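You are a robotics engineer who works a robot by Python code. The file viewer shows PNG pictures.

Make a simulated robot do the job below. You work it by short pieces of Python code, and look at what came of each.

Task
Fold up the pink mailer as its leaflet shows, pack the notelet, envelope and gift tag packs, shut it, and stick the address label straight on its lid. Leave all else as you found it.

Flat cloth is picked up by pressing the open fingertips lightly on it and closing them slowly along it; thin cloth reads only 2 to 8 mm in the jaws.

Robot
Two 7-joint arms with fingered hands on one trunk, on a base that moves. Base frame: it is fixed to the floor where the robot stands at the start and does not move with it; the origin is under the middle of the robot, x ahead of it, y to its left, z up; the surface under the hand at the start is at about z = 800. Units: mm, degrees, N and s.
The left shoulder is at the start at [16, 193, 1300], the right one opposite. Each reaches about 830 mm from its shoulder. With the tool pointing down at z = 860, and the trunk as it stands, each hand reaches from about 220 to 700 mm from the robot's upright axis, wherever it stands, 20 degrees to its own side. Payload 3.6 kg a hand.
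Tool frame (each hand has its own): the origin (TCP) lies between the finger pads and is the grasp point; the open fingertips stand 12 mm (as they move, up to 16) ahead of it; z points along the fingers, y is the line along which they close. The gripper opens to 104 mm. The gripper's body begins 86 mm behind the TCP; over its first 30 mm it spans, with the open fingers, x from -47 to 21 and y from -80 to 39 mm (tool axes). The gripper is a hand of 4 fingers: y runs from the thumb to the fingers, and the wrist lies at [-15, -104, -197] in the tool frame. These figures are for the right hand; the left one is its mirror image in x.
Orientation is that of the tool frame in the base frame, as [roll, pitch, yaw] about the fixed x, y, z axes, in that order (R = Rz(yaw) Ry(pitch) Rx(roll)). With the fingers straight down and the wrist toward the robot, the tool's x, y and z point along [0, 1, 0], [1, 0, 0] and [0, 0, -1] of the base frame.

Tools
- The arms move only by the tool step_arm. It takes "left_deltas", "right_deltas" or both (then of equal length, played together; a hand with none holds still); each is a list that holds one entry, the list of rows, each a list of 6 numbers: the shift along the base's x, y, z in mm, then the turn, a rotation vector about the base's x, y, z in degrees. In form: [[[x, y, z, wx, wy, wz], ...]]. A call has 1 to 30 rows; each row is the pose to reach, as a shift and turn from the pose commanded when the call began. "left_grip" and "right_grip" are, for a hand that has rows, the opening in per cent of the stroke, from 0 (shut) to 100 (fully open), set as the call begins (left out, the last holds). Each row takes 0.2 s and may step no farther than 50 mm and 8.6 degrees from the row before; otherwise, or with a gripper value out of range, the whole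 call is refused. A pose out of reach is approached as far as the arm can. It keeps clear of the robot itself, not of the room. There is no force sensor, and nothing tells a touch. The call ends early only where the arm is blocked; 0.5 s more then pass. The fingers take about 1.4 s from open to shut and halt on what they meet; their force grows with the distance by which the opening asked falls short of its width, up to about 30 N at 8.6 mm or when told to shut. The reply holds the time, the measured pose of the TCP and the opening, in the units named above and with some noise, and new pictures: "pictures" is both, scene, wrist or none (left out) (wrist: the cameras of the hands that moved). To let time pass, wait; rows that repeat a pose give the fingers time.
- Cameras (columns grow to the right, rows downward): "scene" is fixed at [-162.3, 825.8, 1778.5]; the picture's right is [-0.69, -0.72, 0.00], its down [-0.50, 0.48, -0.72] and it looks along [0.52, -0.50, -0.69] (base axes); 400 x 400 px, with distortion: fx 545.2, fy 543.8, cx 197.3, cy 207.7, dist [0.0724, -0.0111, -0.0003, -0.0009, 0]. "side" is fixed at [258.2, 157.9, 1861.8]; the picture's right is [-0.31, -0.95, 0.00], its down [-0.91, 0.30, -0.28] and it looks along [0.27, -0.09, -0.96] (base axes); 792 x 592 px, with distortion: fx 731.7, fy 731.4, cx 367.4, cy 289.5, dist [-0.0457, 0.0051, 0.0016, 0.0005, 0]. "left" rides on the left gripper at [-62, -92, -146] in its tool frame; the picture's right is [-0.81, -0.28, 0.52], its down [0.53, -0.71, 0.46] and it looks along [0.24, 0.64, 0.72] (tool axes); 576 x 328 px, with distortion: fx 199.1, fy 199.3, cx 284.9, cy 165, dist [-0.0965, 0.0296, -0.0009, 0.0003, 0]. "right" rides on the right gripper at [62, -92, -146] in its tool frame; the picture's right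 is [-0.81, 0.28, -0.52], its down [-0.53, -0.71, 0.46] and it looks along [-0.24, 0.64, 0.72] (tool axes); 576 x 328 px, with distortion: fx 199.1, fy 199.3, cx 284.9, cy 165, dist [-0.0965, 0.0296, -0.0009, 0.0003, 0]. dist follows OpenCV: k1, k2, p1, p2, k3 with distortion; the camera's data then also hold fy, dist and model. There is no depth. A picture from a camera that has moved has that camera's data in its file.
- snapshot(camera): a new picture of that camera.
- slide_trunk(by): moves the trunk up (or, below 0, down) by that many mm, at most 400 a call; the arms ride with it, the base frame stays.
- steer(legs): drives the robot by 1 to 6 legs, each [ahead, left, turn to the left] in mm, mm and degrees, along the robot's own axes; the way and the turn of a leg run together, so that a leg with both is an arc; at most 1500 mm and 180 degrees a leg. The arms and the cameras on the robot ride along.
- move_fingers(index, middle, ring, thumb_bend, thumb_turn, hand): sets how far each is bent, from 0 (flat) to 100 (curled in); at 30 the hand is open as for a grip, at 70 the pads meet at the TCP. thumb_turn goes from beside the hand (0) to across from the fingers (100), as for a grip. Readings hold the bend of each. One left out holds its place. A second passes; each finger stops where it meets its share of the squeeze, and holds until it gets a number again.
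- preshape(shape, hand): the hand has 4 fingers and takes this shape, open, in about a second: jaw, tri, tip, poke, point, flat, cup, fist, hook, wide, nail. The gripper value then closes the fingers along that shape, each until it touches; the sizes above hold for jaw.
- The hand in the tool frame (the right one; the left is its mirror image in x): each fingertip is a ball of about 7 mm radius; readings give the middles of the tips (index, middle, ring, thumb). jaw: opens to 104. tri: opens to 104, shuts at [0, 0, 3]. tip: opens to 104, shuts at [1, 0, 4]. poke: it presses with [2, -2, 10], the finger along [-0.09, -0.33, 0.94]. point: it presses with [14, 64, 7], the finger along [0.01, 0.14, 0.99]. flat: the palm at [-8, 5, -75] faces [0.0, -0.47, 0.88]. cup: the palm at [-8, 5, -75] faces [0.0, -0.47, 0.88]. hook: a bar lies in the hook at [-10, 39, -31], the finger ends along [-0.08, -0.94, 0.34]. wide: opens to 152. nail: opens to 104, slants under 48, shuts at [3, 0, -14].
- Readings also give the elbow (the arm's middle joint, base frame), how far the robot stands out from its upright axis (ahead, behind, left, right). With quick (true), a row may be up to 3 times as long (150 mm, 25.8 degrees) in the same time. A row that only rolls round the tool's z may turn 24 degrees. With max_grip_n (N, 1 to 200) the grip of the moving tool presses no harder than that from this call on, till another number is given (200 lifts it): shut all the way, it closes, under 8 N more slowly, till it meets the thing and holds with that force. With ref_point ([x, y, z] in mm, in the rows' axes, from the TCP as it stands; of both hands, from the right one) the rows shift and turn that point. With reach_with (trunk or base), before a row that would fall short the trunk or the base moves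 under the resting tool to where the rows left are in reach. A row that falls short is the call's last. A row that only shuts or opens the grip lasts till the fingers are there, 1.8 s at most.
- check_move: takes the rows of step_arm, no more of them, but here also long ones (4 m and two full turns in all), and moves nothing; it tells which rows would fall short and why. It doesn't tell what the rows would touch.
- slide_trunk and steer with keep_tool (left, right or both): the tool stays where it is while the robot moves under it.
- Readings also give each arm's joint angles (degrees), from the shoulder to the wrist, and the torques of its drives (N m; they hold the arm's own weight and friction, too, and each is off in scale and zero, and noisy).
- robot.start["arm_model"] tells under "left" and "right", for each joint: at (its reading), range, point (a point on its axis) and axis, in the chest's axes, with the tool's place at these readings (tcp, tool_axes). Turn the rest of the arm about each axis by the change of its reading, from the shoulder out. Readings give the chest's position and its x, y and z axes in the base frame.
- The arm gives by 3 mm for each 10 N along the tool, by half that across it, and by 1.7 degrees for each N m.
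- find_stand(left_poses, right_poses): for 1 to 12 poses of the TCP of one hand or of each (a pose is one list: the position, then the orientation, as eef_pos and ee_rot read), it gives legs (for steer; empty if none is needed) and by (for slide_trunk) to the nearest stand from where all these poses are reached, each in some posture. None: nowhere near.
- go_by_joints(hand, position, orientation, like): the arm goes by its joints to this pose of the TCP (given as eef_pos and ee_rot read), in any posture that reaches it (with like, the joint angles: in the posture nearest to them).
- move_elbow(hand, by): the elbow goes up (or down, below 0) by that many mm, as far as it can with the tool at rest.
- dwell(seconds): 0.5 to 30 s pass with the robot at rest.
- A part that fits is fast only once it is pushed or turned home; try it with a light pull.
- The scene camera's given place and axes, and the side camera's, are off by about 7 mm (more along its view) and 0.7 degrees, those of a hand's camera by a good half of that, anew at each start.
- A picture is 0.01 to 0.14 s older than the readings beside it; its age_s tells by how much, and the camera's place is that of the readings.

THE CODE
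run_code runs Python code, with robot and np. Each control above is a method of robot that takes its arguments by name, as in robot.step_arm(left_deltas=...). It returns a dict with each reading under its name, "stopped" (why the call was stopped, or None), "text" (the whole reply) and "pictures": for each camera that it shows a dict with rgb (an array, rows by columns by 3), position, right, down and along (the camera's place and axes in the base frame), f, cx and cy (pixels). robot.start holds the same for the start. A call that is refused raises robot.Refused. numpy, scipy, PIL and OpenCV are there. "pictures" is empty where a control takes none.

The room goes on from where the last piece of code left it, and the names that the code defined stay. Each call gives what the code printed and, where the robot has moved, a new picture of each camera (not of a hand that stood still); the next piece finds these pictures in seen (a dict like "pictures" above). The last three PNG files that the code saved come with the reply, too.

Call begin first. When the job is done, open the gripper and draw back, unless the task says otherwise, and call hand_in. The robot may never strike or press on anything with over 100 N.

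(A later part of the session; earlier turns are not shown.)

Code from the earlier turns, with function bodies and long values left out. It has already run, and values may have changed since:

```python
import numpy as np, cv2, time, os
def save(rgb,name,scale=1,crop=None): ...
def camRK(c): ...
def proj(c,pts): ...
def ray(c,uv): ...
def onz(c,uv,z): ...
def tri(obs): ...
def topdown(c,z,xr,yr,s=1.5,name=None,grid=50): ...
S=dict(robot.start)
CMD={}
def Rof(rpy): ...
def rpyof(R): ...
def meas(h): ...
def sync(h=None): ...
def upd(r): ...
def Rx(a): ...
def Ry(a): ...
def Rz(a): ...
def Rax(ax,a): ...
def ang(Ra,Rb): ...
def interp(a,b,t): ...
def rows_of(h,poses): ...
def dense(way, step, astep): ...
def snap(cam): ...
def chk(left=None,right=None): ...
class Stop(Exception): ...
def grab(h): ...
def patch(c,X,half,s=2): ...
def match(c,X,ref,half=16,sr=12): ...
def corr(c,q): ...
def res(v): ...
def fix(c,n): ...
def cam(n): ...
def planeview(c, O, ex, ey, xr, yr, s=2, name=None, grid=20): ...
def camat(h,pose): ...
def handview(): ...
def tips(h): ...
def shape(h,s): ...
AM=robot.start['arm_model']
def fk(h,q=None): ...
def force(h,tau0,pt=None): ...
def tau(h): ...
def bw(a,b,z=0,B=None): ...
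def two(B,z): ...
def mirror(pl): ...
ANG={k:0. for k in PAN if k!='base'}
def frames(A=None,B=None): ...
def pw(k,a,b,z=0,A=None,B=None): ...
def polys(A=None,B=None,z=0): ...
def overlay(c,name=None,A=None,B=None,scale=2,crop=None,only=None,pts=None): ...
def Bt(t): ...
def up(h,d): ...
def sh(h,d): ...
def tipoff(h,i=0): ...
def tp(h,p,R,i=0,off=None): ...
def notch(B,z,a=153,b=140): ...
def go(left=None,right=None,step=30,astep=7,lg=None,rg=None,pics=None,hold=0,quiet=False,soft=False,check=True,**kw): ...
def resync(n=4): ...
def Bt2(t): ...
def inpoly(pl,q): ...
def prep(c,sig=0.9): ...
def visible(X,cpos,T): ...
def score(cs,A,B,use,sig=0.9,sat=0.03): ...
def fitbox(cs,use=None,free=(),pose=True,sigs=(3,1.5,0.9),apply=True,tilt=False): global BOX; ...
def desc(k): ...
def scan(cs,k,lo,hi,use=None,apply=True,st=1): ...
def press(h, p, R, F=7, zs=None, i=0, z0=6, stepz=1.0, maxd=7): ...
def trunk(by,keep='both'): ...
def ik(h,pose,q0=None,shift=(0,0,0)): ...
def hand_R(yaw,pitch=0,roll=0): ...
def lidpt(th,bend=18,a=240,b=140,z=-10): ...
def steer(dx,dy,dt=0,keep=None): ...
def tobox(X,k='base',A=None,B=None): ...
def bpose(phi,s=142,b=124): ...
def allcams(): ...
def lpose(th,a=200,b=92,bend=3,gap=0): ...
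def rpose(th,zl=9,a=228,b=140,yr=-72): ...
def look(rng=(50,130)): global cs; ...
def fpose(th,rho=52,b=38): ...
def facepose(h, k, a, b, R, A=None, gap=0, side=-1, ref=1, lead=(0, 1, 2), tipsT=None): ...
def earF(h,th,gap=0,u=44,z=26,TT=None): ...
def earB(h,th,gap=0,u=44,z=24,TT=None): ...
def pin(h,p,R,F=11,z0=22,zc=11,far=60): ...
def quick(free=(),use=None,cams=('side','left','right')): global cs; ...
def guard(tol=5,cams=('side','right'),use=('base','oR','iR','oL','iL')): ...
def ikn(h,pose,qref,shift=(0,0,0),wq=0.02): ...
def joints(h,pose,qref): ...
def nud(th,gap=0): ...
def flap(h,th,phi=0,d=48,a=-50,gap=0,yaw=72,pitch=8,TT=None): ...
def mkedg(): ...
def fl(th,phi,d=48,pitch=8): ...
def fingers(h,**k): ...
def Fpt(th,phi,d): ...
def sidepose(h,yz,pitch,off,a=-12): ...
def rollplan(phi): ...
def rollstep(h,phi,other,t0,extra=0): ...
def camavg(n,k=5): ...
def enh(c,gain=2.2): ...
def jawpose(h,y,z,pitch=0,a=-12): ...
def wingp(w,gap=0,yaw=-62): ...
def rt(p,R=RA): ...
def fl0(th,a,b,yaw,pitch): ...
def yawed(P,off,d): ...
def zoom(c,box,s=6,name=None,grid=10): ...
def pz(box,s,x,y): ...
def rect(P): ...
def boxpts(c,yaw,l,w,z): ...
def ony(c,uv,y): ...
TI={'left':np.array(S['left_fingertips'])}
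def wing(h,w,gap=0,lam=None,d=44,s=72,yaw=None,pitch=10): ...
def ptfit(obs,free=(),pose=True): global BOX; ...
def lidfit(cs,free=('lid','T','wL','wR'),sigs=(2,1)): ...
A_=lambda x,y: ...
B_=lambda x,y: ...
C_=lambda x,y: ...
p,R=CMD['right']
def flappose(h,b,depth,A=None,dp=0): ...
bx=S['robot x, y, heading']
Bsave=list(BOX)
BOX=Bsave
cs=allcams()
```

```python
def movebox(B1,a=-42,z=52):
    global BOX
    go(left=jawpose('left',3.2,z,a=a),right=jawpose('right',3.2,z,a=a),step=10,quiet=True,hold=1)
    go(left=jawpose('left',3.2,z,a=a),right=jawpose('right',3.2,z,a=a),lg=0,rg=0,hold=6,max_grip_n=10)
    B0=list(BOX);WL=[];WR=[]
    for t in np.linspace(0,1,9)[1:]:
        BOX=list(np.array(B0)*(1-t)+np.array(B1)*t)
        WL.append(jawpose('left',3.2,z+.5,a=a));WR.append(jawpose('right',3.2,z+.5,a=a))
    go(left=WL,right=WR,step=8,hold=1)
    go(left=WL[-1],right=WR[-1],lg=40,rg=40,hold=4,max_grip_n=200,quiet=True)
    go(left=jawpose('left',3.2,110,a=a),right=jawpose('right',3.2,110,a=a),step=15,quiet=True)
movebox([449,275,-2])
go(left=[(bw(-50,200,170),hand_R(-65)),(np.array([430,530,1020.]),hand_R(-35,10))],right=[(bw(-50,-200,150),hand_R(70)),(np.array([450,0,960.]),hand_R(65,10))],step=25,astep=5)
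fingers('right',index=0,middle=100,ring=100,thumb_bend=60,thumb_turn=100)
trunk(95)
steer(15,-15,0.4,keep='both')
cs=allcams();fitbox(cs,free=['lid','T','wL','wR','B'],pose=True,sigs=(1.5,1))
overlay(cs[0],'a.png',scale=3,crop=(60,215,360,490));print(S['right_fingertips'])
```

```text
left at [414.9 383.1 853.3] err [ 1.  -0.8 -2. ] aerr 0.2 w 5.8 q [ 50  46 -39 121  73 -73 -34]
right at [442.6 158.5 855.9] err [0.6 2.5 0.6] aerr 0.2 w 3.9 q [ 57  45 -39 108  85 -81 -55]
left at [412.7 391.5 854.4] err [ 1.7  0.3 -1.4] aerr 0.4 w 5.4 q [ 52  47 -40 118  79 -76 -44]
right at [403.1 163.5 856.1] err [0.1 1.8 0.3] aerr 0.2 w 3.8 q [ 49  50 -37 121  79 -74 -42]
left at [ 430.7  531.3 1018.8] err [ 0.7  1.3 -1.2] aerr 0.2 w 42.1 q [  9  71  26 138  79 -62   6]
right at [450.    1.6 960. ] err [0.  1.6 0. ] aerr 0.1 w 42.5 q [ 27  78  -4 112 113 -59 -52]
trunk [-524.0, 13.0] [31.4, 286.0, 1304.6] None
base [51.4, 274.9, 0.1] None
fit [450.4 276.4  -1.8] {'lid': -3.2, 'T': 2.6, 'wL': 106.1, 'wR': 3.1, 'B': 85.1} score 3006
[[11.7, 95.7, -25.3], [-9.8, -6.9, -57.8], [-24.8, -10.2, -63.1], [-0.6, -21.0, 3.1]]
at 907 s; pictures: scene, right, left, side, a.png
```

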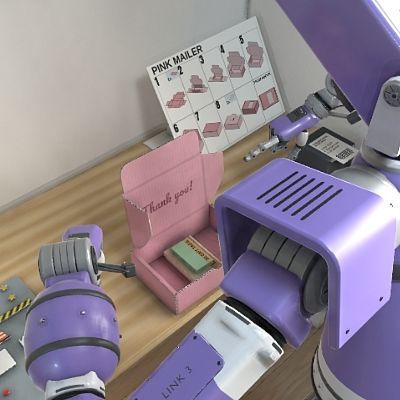

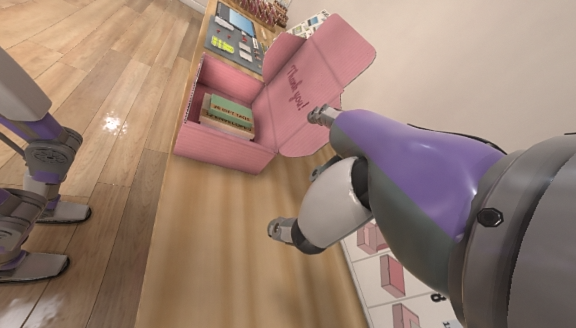

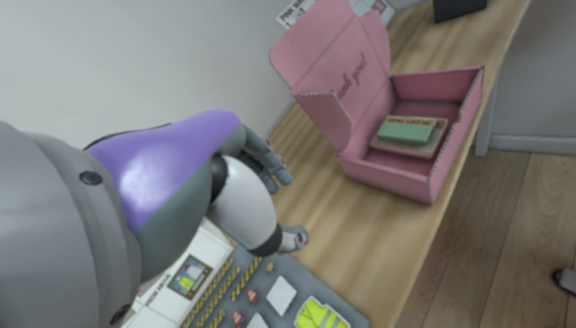

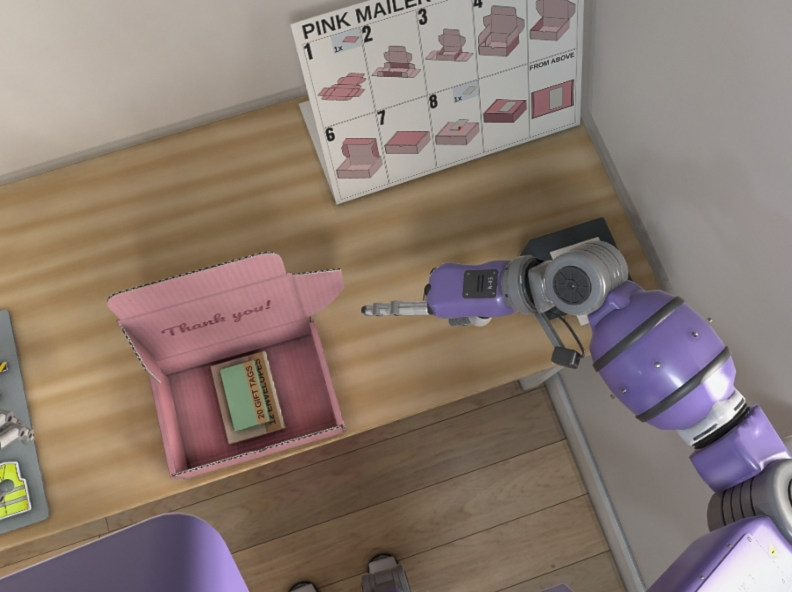

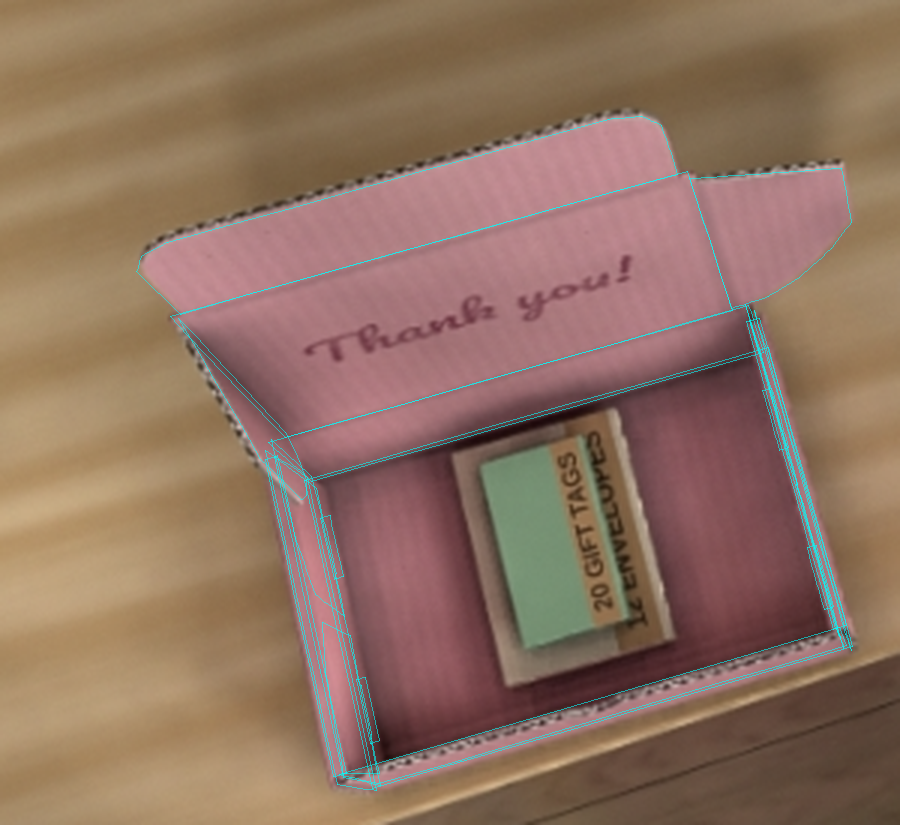

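```python
TI['right']=np.array(S['right_fingertips'])
Pa=flappose('left',-30,90,dp=25);Pb=flappose('left',-30,12,dp=22)
print(Pa[0],Pb[0])
go(left=[(np.array([490,500,1110.]),hand_R(-25,20)),(Pa[0]+[-10,80,5],Pa[1]),Pa],lg=50,step=25,astep=5)
go(left=Pb,step=10,hold=1)
print(tobox(tips('left'),'T').round())
cs=allcams();overlay(cs[3],'a.png',scale=2);overlay(cs[2],'b.png',scale=2)
```

```text
[ 561.86206728  242.88484822 1110.3132937 ] [ 554.39237488  243.11826807 1032.67213702]
left at [ 561.8  241.4 1109.9] err [-0.1 -1.5 -0.4] aerr 0.2 w 51.3 q [ 56   6 -49 110  -3 -97  48]
left at [ 554.7  242.  1031. ] err [ 0.3 -1.1 -1.7] aerr 0.2 w 51.3 q [ 48   9 -51 107  -6 -89  50]
[[316. -37. -34.]
 [316. -20. -35.]
 [320.  -5. -34.]
 [292. -32.  29.]]
at 913 s; pictures: scene, left, side, a.png, b.png
```

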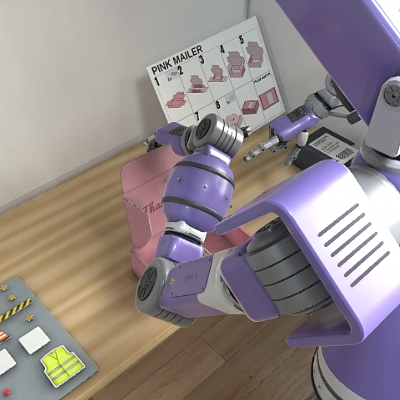

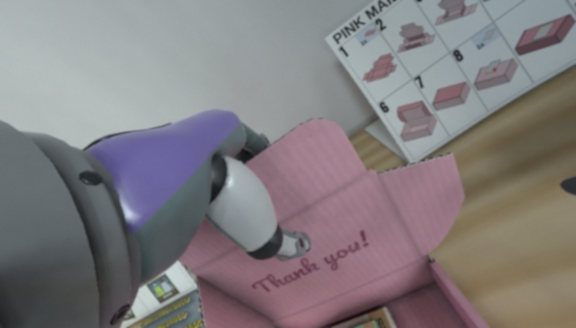

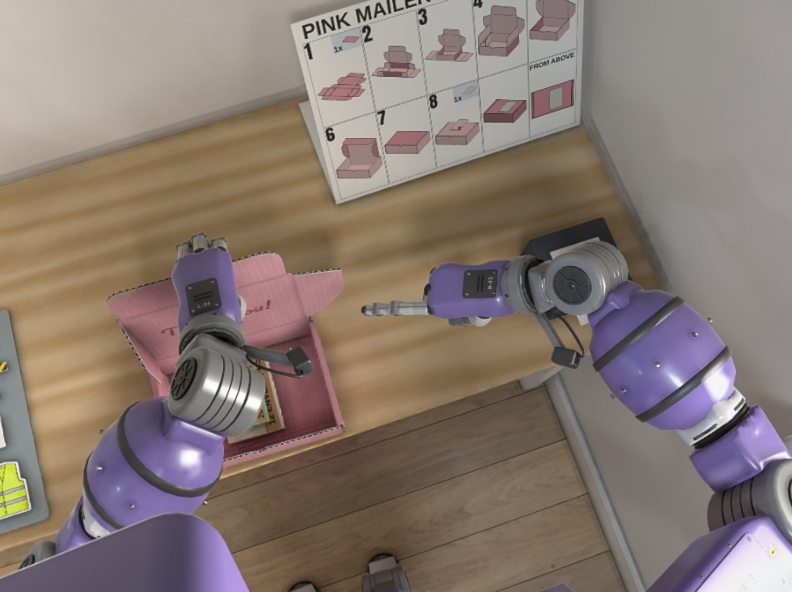

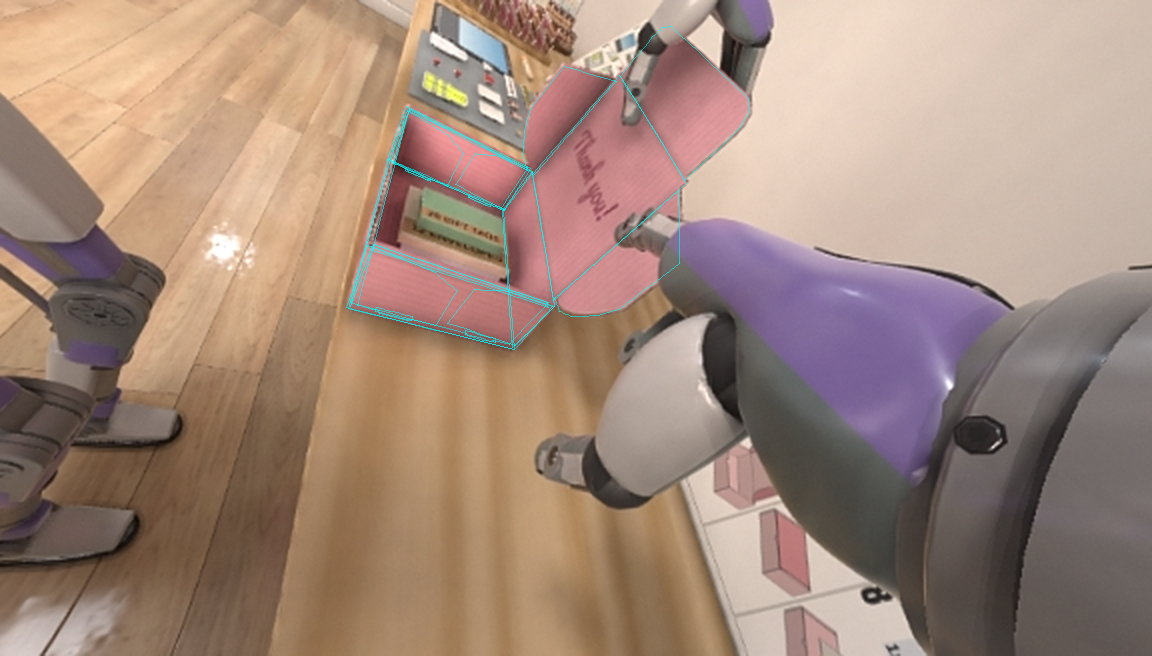

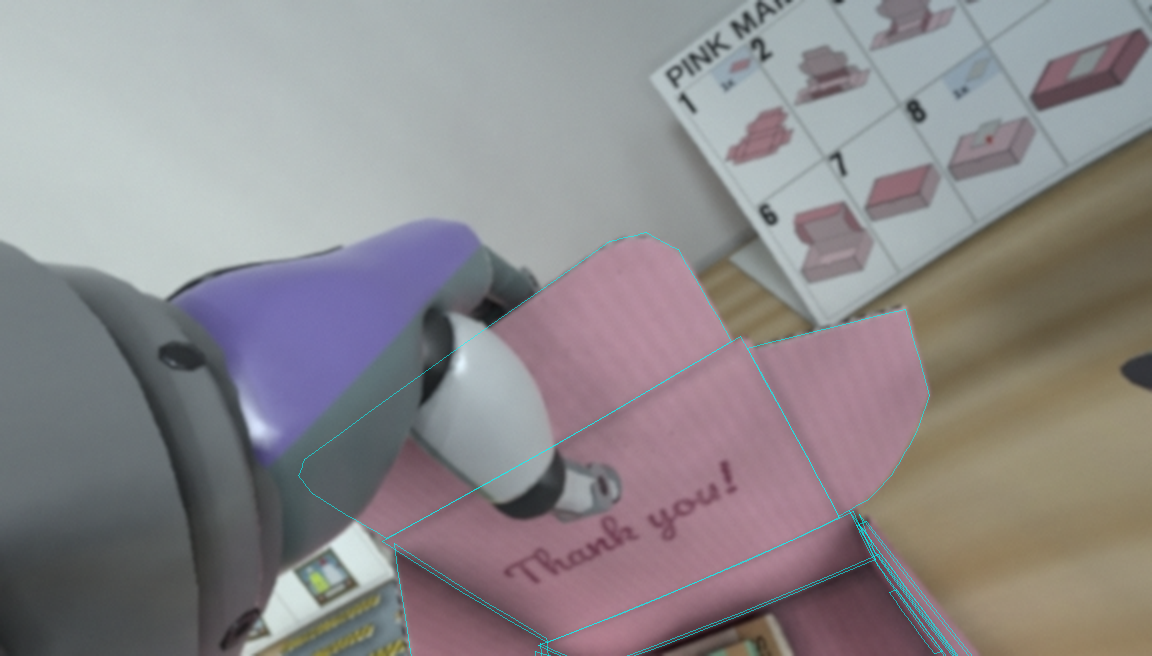

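```python
Pb=(Pb[0]+[-1,0,1.5],Pb[1])
go(left=Pb,hold=1,quiet=True);tl=tau('left')
go(left=Pb,lg=0,hold=6);print(force('left',tl).round(1),tobox(tips('left'),'T').round().tolist())
dz=0
for i in range(4):
    dz+=1.5;go(left=(Pb[0]+[-.13*dz,0,-dz],Pb[1]),hold=1,quiet=True);f=force('left',tl);print(dz,f.round(1))
    if f[2]>7: break
P0=wing('right',2,gap=12,d=46,yaw=80)
go(right=[(P0[0]+[0,-45,0],P0[1]),P0],step=15,astep=5,hold=1)
cs=allcams();fitbox(cs,free=['lid','T','wL','wR','B'],pose=True,sigs=(1.5,1))
overlay(cs[0],'a.png',scale=3,crop=(90,215,390,490));overlay(cs[3],'b.png',scale=2)
```

```text
left at [ 553.8  241.4 1033.7] err [ 0.4 -1.7 -0.5] aerr 0.3 w 0.7 q [ 48   8 -51 107  -6 -90  50]
[-0.9  0.4 -0.8] [[309.0, -38.0, -6.0], [308.0, -22.0, -3.0], [310.0, -4.0, -1.0], [306.0, -33.0, 7.0]]
1.5 [-1.1  1.   3.6]
3.0 [ 1.8 -0.2  4.1]
4.5 [ 2.2 -0.   5.5]
6.0 [-0.2  1.2 10.6]
right at [550.1  28.1 899.6] err [-0.1 -0.8  0.3] aerr 0.2 w 105.5 q [ 50  38 -33  58  95 -76 -84]
fit [457.7 259.5   7.7] {'lid': 3.9, 'T': 5.0, 'wL': 104.5, 'wR': 1.4, 'B': 83.1} score 1737
at 922 s; pictures: scene, right, left, side, a.png, b.png
```

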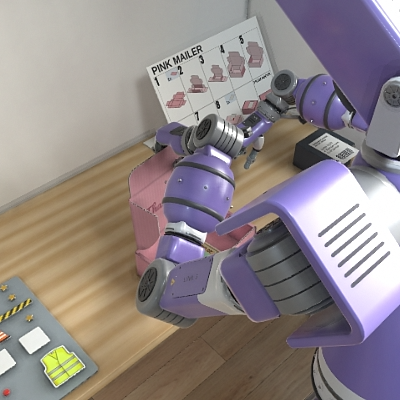

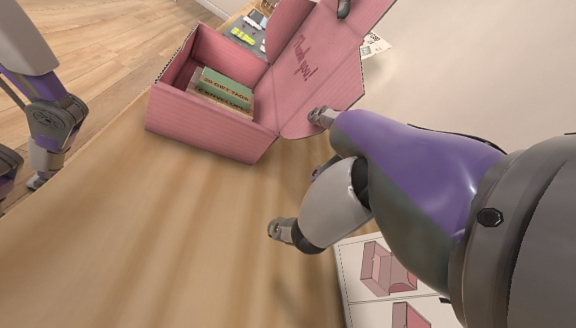

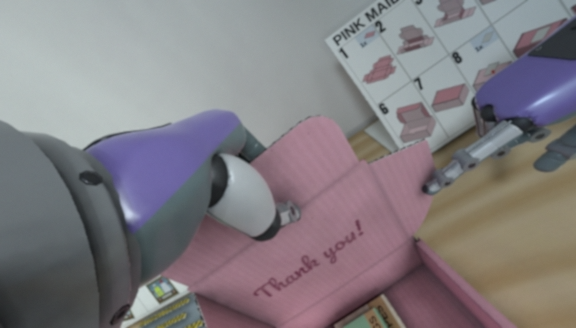

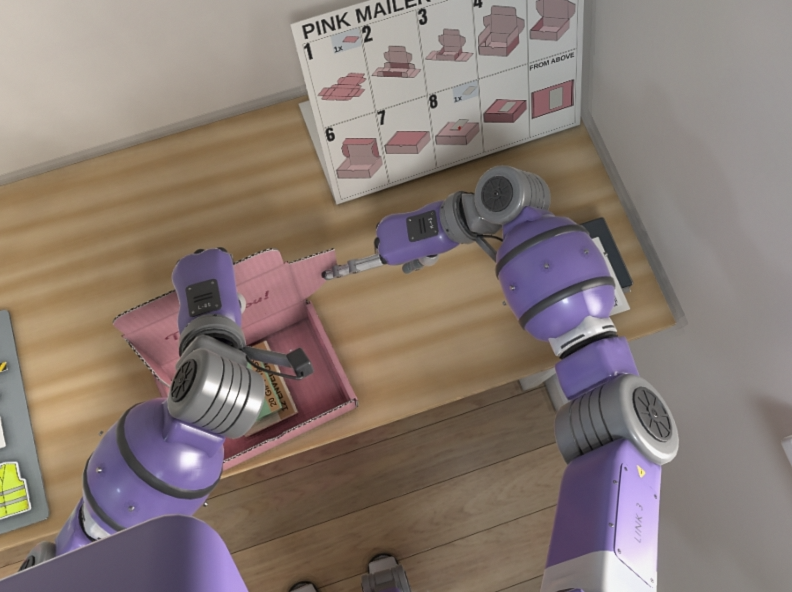

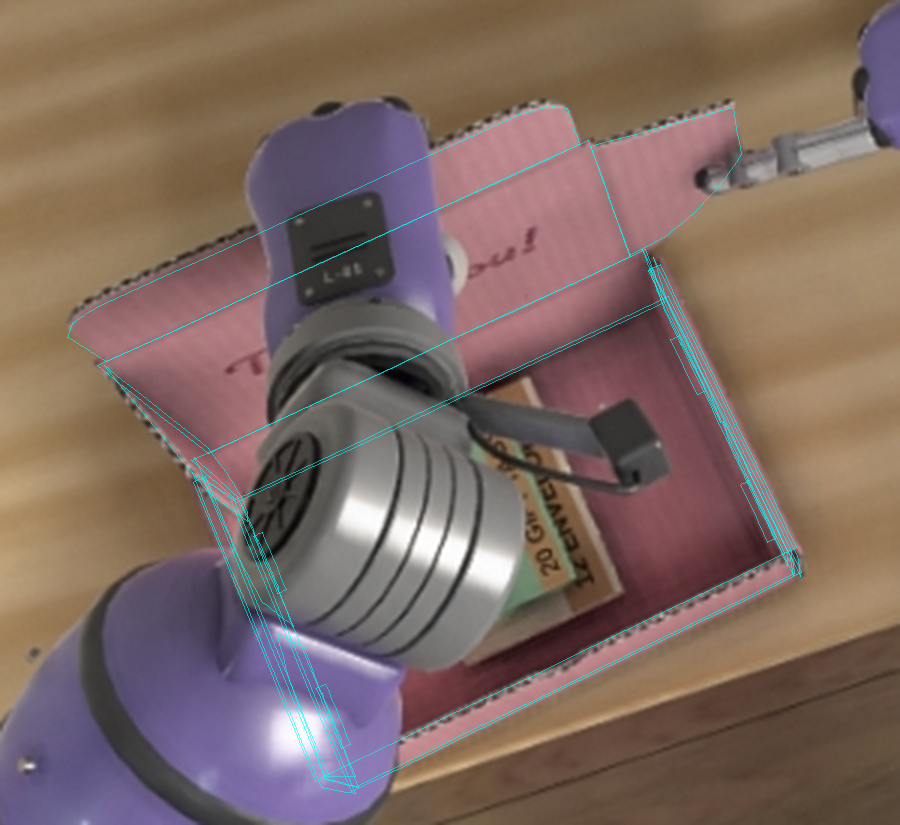

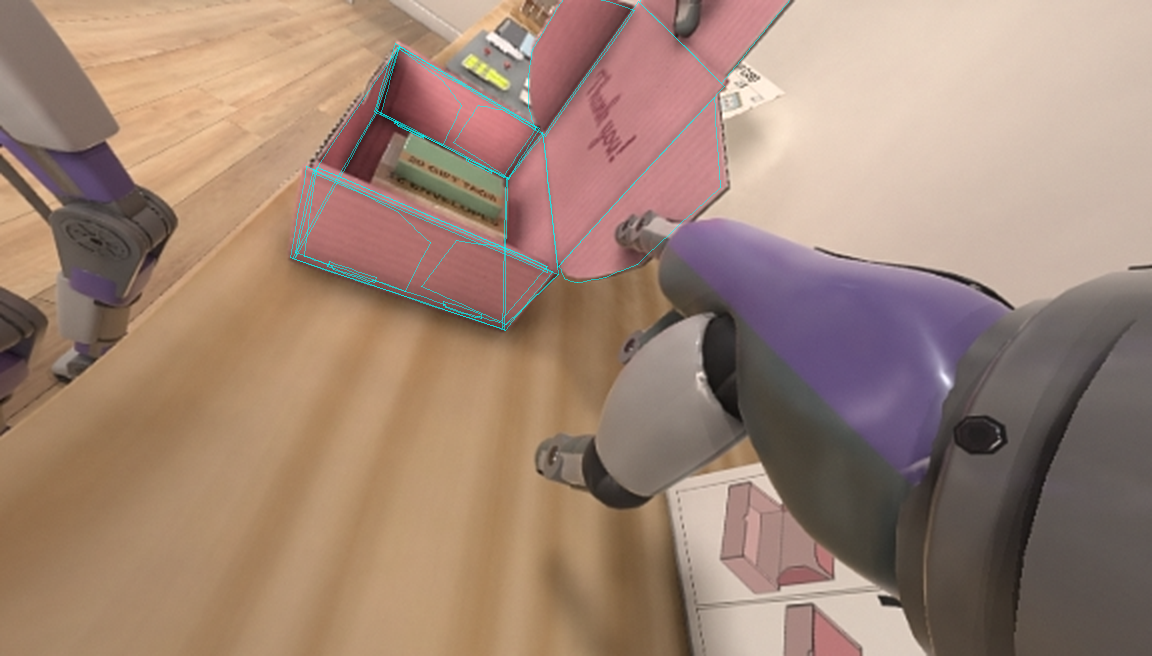

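```python
p,R=CMD['right'];go(right=(p+[-5,-70,0],R),step=15,quiet=True)
Rl=Rz(-10)@Pb[1]
go(left=(Pb[0]+[0,0,-0.5],Pb[1]),step=2,quiet=True,hold=1)
go(left=(Pb[0]+[0,0,-0.5],Rl),step=2,astep=1.5,quiet=True,hold=2);print(force('left',tl).round(1))
for dz in (3,4.5,6,7):
    go(left=(Pb[0]+[0,0,-dz],Rl),hold=1,quiet=True);f=force('left',tl);print(dz,f.round(1))
    if f[2]>8: break
cs=allcams();BOX=[452,272,-1];ANG.update(lid=1,T=5,B=84)
fitbox(cs,use=['base','F','oR','iR','rR','oL','iL'],free=[],pose=True,sigs=(4,2,1))
fitbox(cs,free=['lid','T','wL','wR','B'],pose=True,sigs=(2,1))
overlay(cs[0],'a.png',scale=3,crop=(90,215,390,490));overlay(cs[3],'b.png',scale=2)
```

```text
[-0.5 -0.2 -1. ]
3 [ 1.  -0.1  2.9]
4.5 [0.8 0.3 5. ]
6 [1.3 1.  8.2]
fit [462.6 260.3   7.9] {} score 960
fit [462.4 260.2   7.7] {'lid': 7.5, 'T': 4.4, 'wL': 104.8, 'wR': 4.1, 'B': 81.6} score 1792
at 929 s; pictures: scene, right, left, side, a.png, b.png
```

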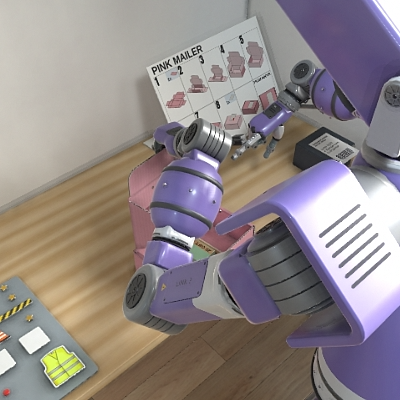

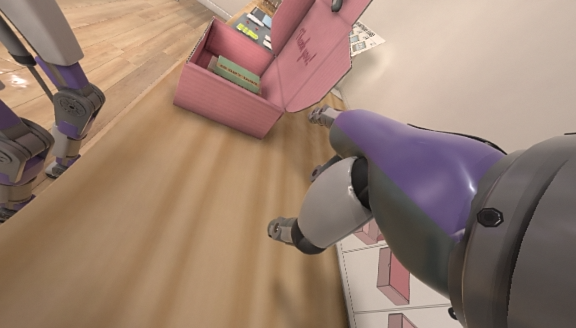

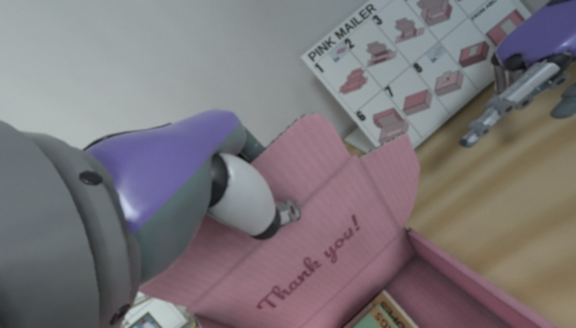

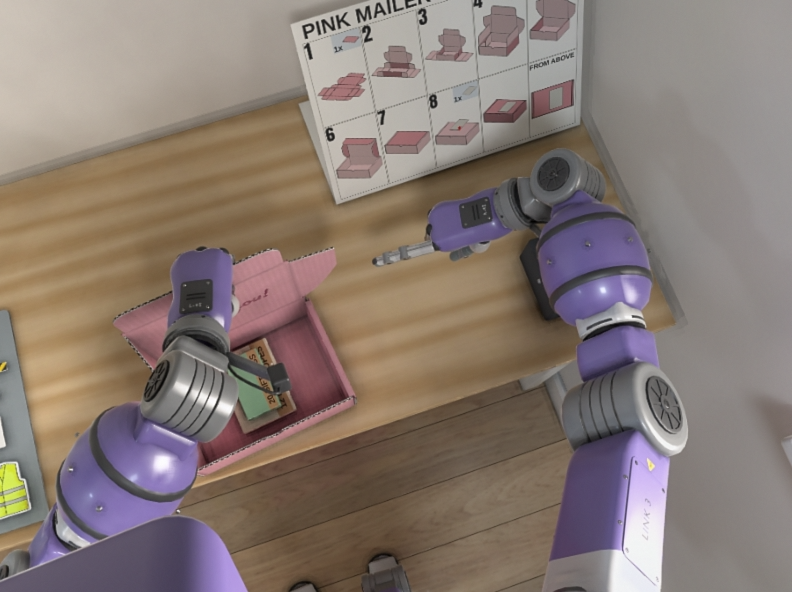

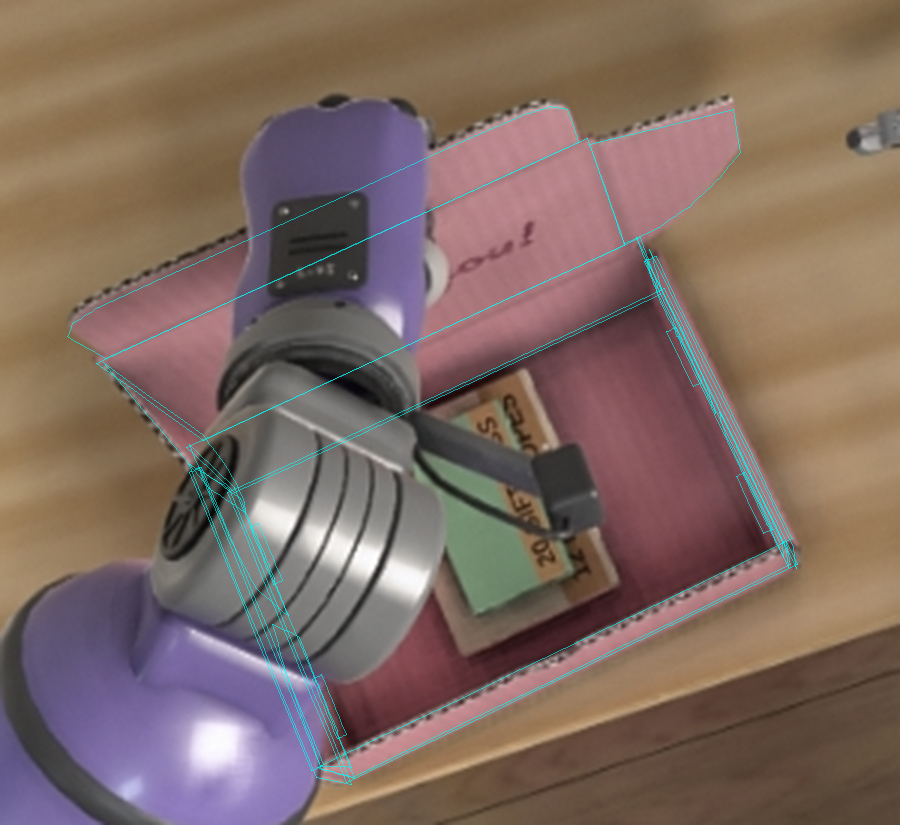

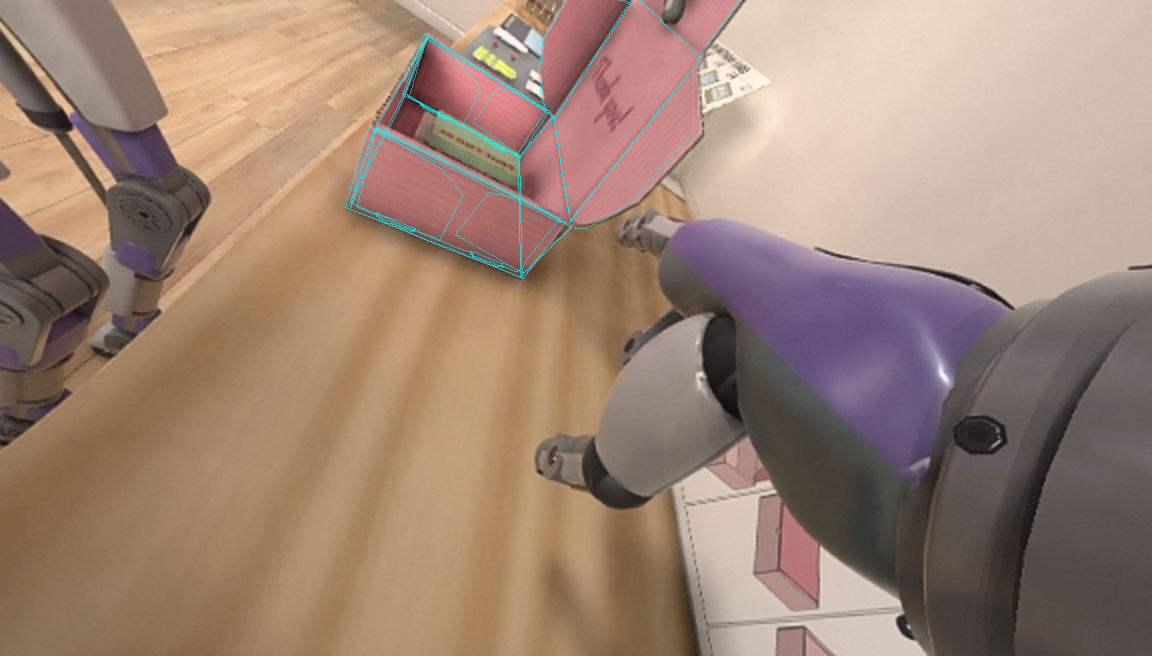

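```python
TI['right']=np.array(S['right_fingertips'])
P0=wing('right',3,gap=9,d=46,yaw=68)
W=[(P0[0]+[-3,-50,0],P0[1]),P0];print(chk(right=W)[:200])
go(right=W,step=15,astep=4,hold=1)
print(tobox(tips('right'),'wR')[0].round())
```

```text
every row is in reach
right fingertips at the last pose, as now bent (base frame): [[585.0, 122.0, 943.0], [579.0, 12.0, 957.0], [592.0, 5.0, 962.0], [568.0, 12.0, 895.0]]
right at [574.2  32.1 902.1] err [0.5 0.5 0.5] aerr 0.4 w 105.6 q [ 54  35 -34  51  94 -75 -84]
[ 219. -152.  -20.]
at 931 s; pictures: scene, right, side
```

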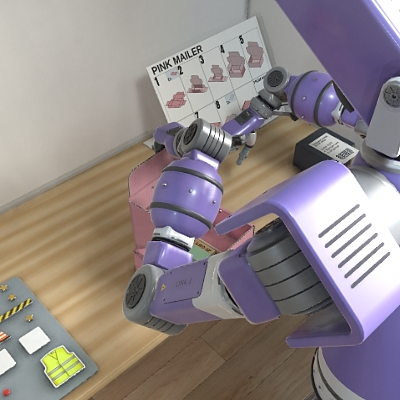

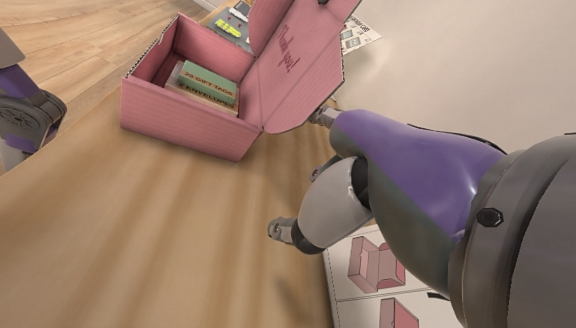

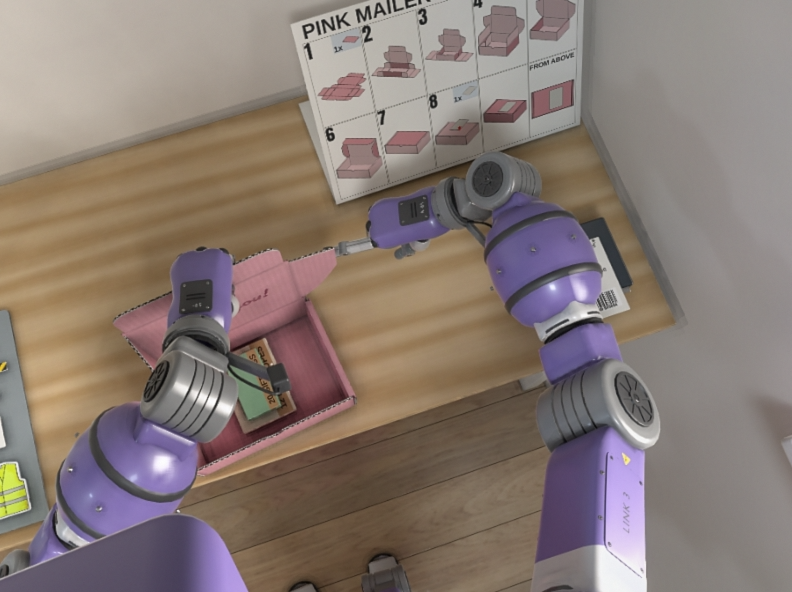

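```python
go(right=[wing('right',w,d=47,yaw=68) for w in (8,20,33,45)],step=5,astep=3,hold=1)
print(force('left',tl).round(1))
cs=allcams();ANG.update(wR=38)
fitbox(cs,use=['base','F','oR','iR','rR','oL','iL'],free=[],pose=True,sigs=(3,1.5,1))
fitbox(cs,free=['lid','T','wL','wR','B'],pose=True,sigs=(2,1))
overlay(cs[0],'a.png',scale=3,crop=(90,215,390,490))
```

```text
right at [530.5  31.9 900.3] err [-0.2 -1.5 -2. ] aerr 0.3 w 111.8 q [ 44  42 -32  68  95 -72 -77]
[-1.4 -0.7  7.3]
fit [4.530e+02 2.702e+02 2.000e-01] {} score 893
fit [453.1 270.5   0.5] {'lid': 0.5, 'T': 12.1, 'wL': 107.9, 'wR': 23.4, 'B': 82.5} score 1761
at 934 s; pictures: scene, right, side, a.png
```

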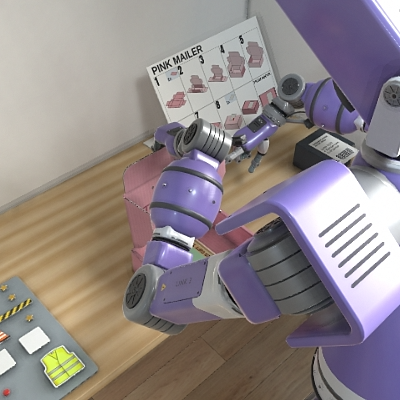

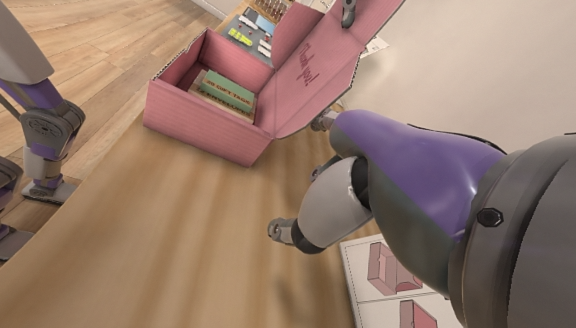

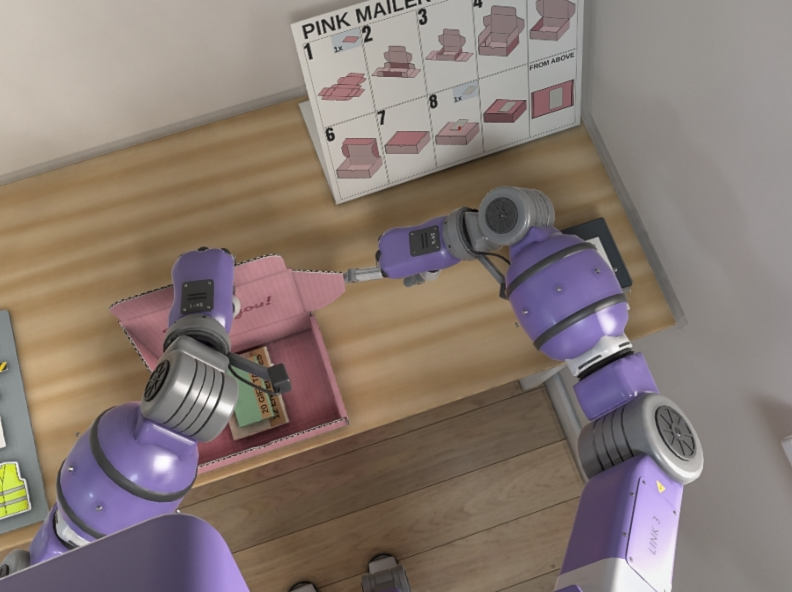

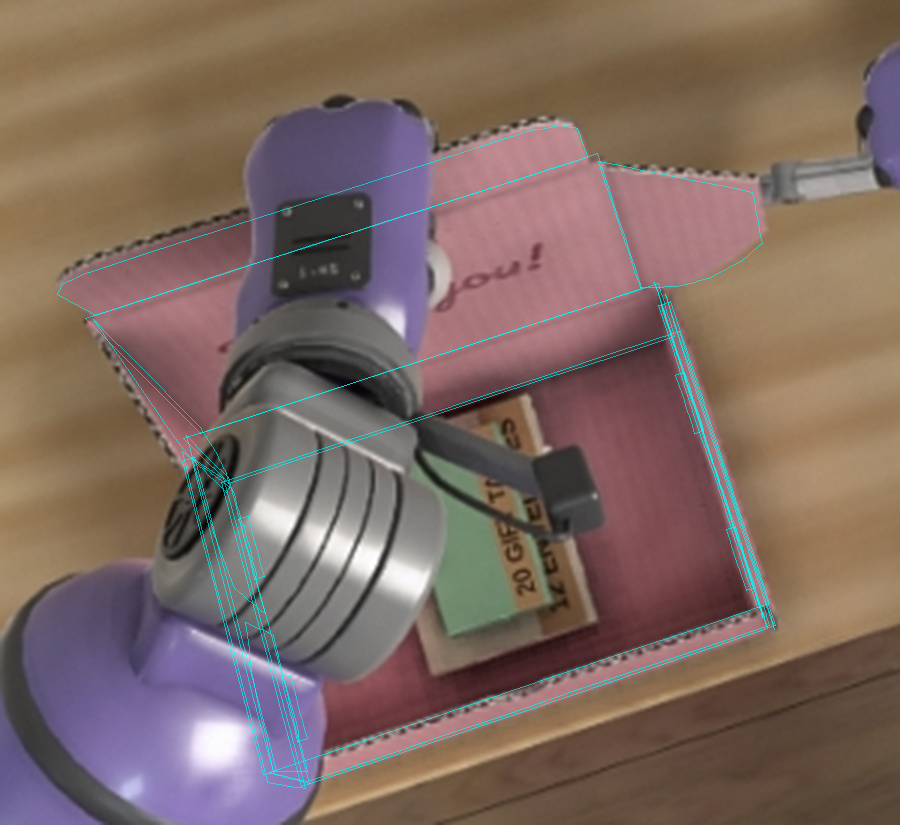

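```python
def refit(cams=('side','right','left'),free=('lid','T','wL','wR','B')):
    global cs
    cs=[cam(n) for n in cams]
    fitbox(cs,use=['base','F','oR','iR','rR','oL','iL'],free=[],pose=True,sigs=(2.5,1.2))
    fitbox(cs,free=list(free),pose=True,sigs=(2,1))
go(left=(Pb[0]+[0,0,-6.5],Rz(1)@Pb[1]),step=2,astep=1.5,quiet=True,hold=2);print(force('left',tl).round(1))
ANG['wR']=28;refit()
overlay(cs[0],'a.png',scale=3,crop=(90,215,390,490))
print(tobox(tips('right'),'wR')[0].round())
```

```text
[ 1.5 -3.6  7.8]
fit [4.526e+02 2.714e+02 3.000e-01] {} score 888
fit [452.8 271.4   0.5] {'lid': 1.0, 'T': 10.7, 'wL': 108.4, 'wR': 20.1, 'B': 82.6} score 1658
[ 228. -144.  -17.]
at 938 s; pictures: scene, right, left, side, a.png
```

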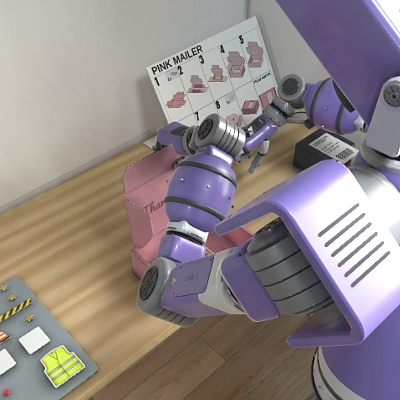

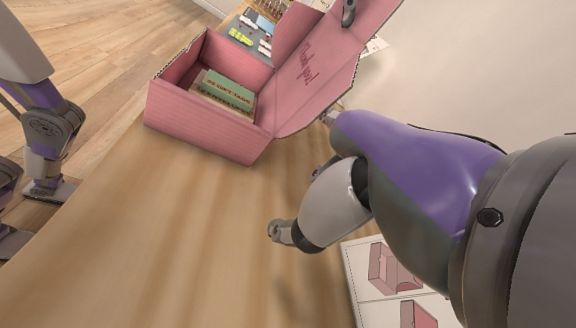

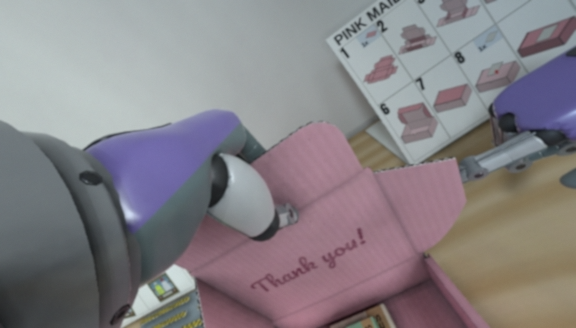

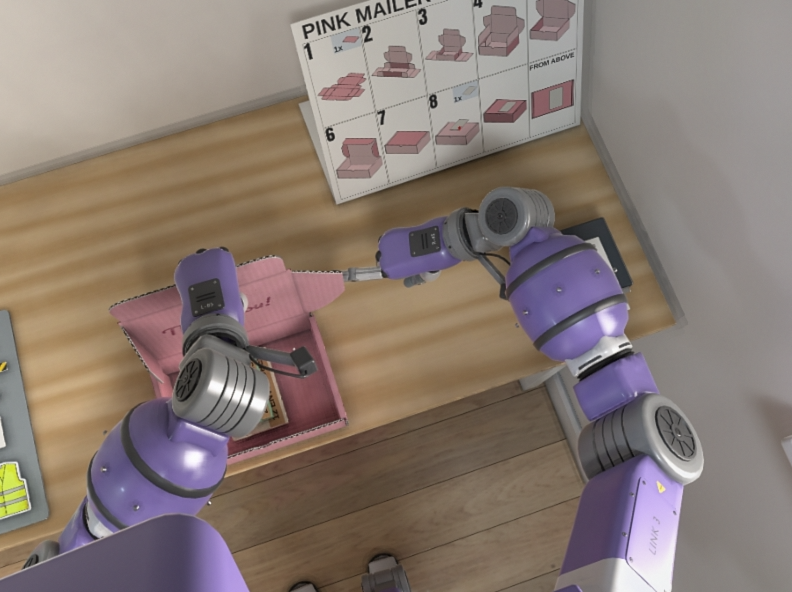

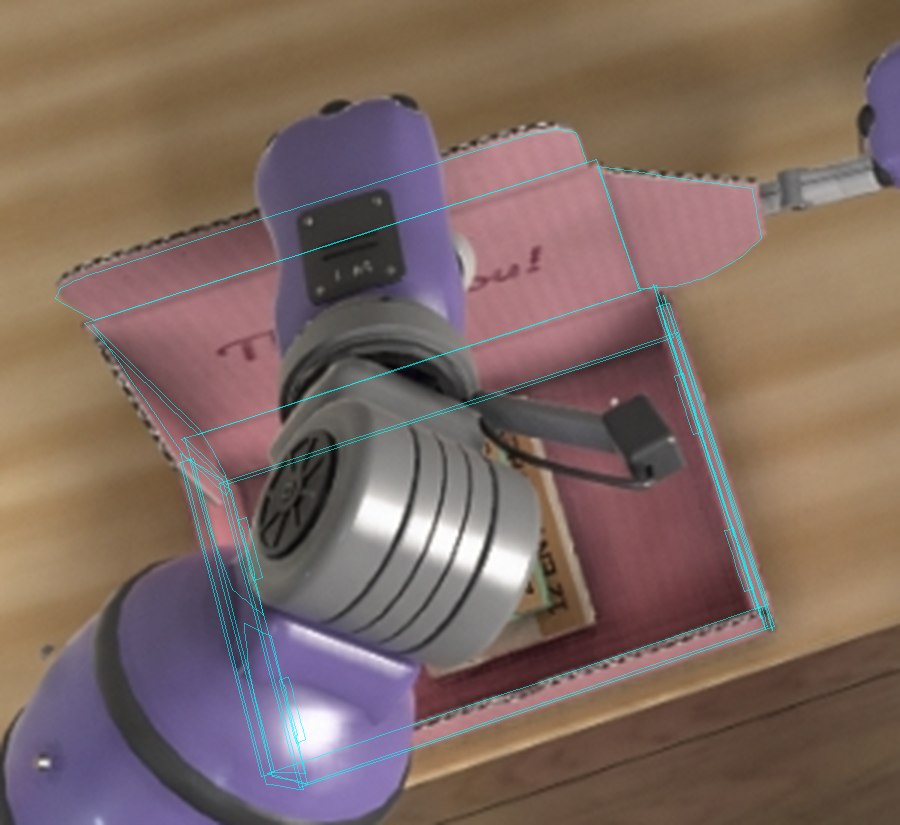

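```python
TI['right']=np.array([[11.7,95.7,-25.0]]+S['right_fingertips'][1:])
go(right=[wing('right',w,d=47,yaw=75,gap=g) for w,g in ((25,4),(35,2),(45,0))],step=4,astep=3,hold=1,quiet=True)
print(force('left',tl).round(1));ANG['wR']=40;refit();print(tobox(tips('right'),'wR')[0].round())
overlay(cs[0],'a.png',scale=3,crop=(90,215,390,490))
if BOX[2]>-6:
    go(right=[wing('right',w,d=47,yaw=75) for w in (ANG['wR']+8,58,66)],step=4,astep=3,hold=1,quiet=True)
    print(force('left',tl).round(1));ANG['wR']=60;refit();print(tobox(tips('right'),'wR')[0].round())
    overlay(cs[0],'b.png',scale=3,crop=(90,215,390,490))
```

```text
[ 1.2 -2.9  6.2]
fit [4.525e+02 2.715e+02 3.000e-01] {} score 903
fit [4.527e+02 2.717e+02 3.000e-01] {'lid': 1.5, 'T': 6.8, 'wL': 108.9, 'wR': 45.0, 'B': 83.0} score 1714
[ 215. -154.  -16.]
[ 0.1 -0.7  6.8]
fit [4.525e+02 2.719e+02 4.000e-01] {} score 885
fit [4.530e+02 2.718e+02 1.000e-01] {'lid': 1.6, 'T': 7.3, 'wL': 109.0, 'wR': 64.0, 'B': 82.8} score 1709
[ 227. -145.  -12.]
at 943 s; pictures: scene, right, side, a.png, b.png
```

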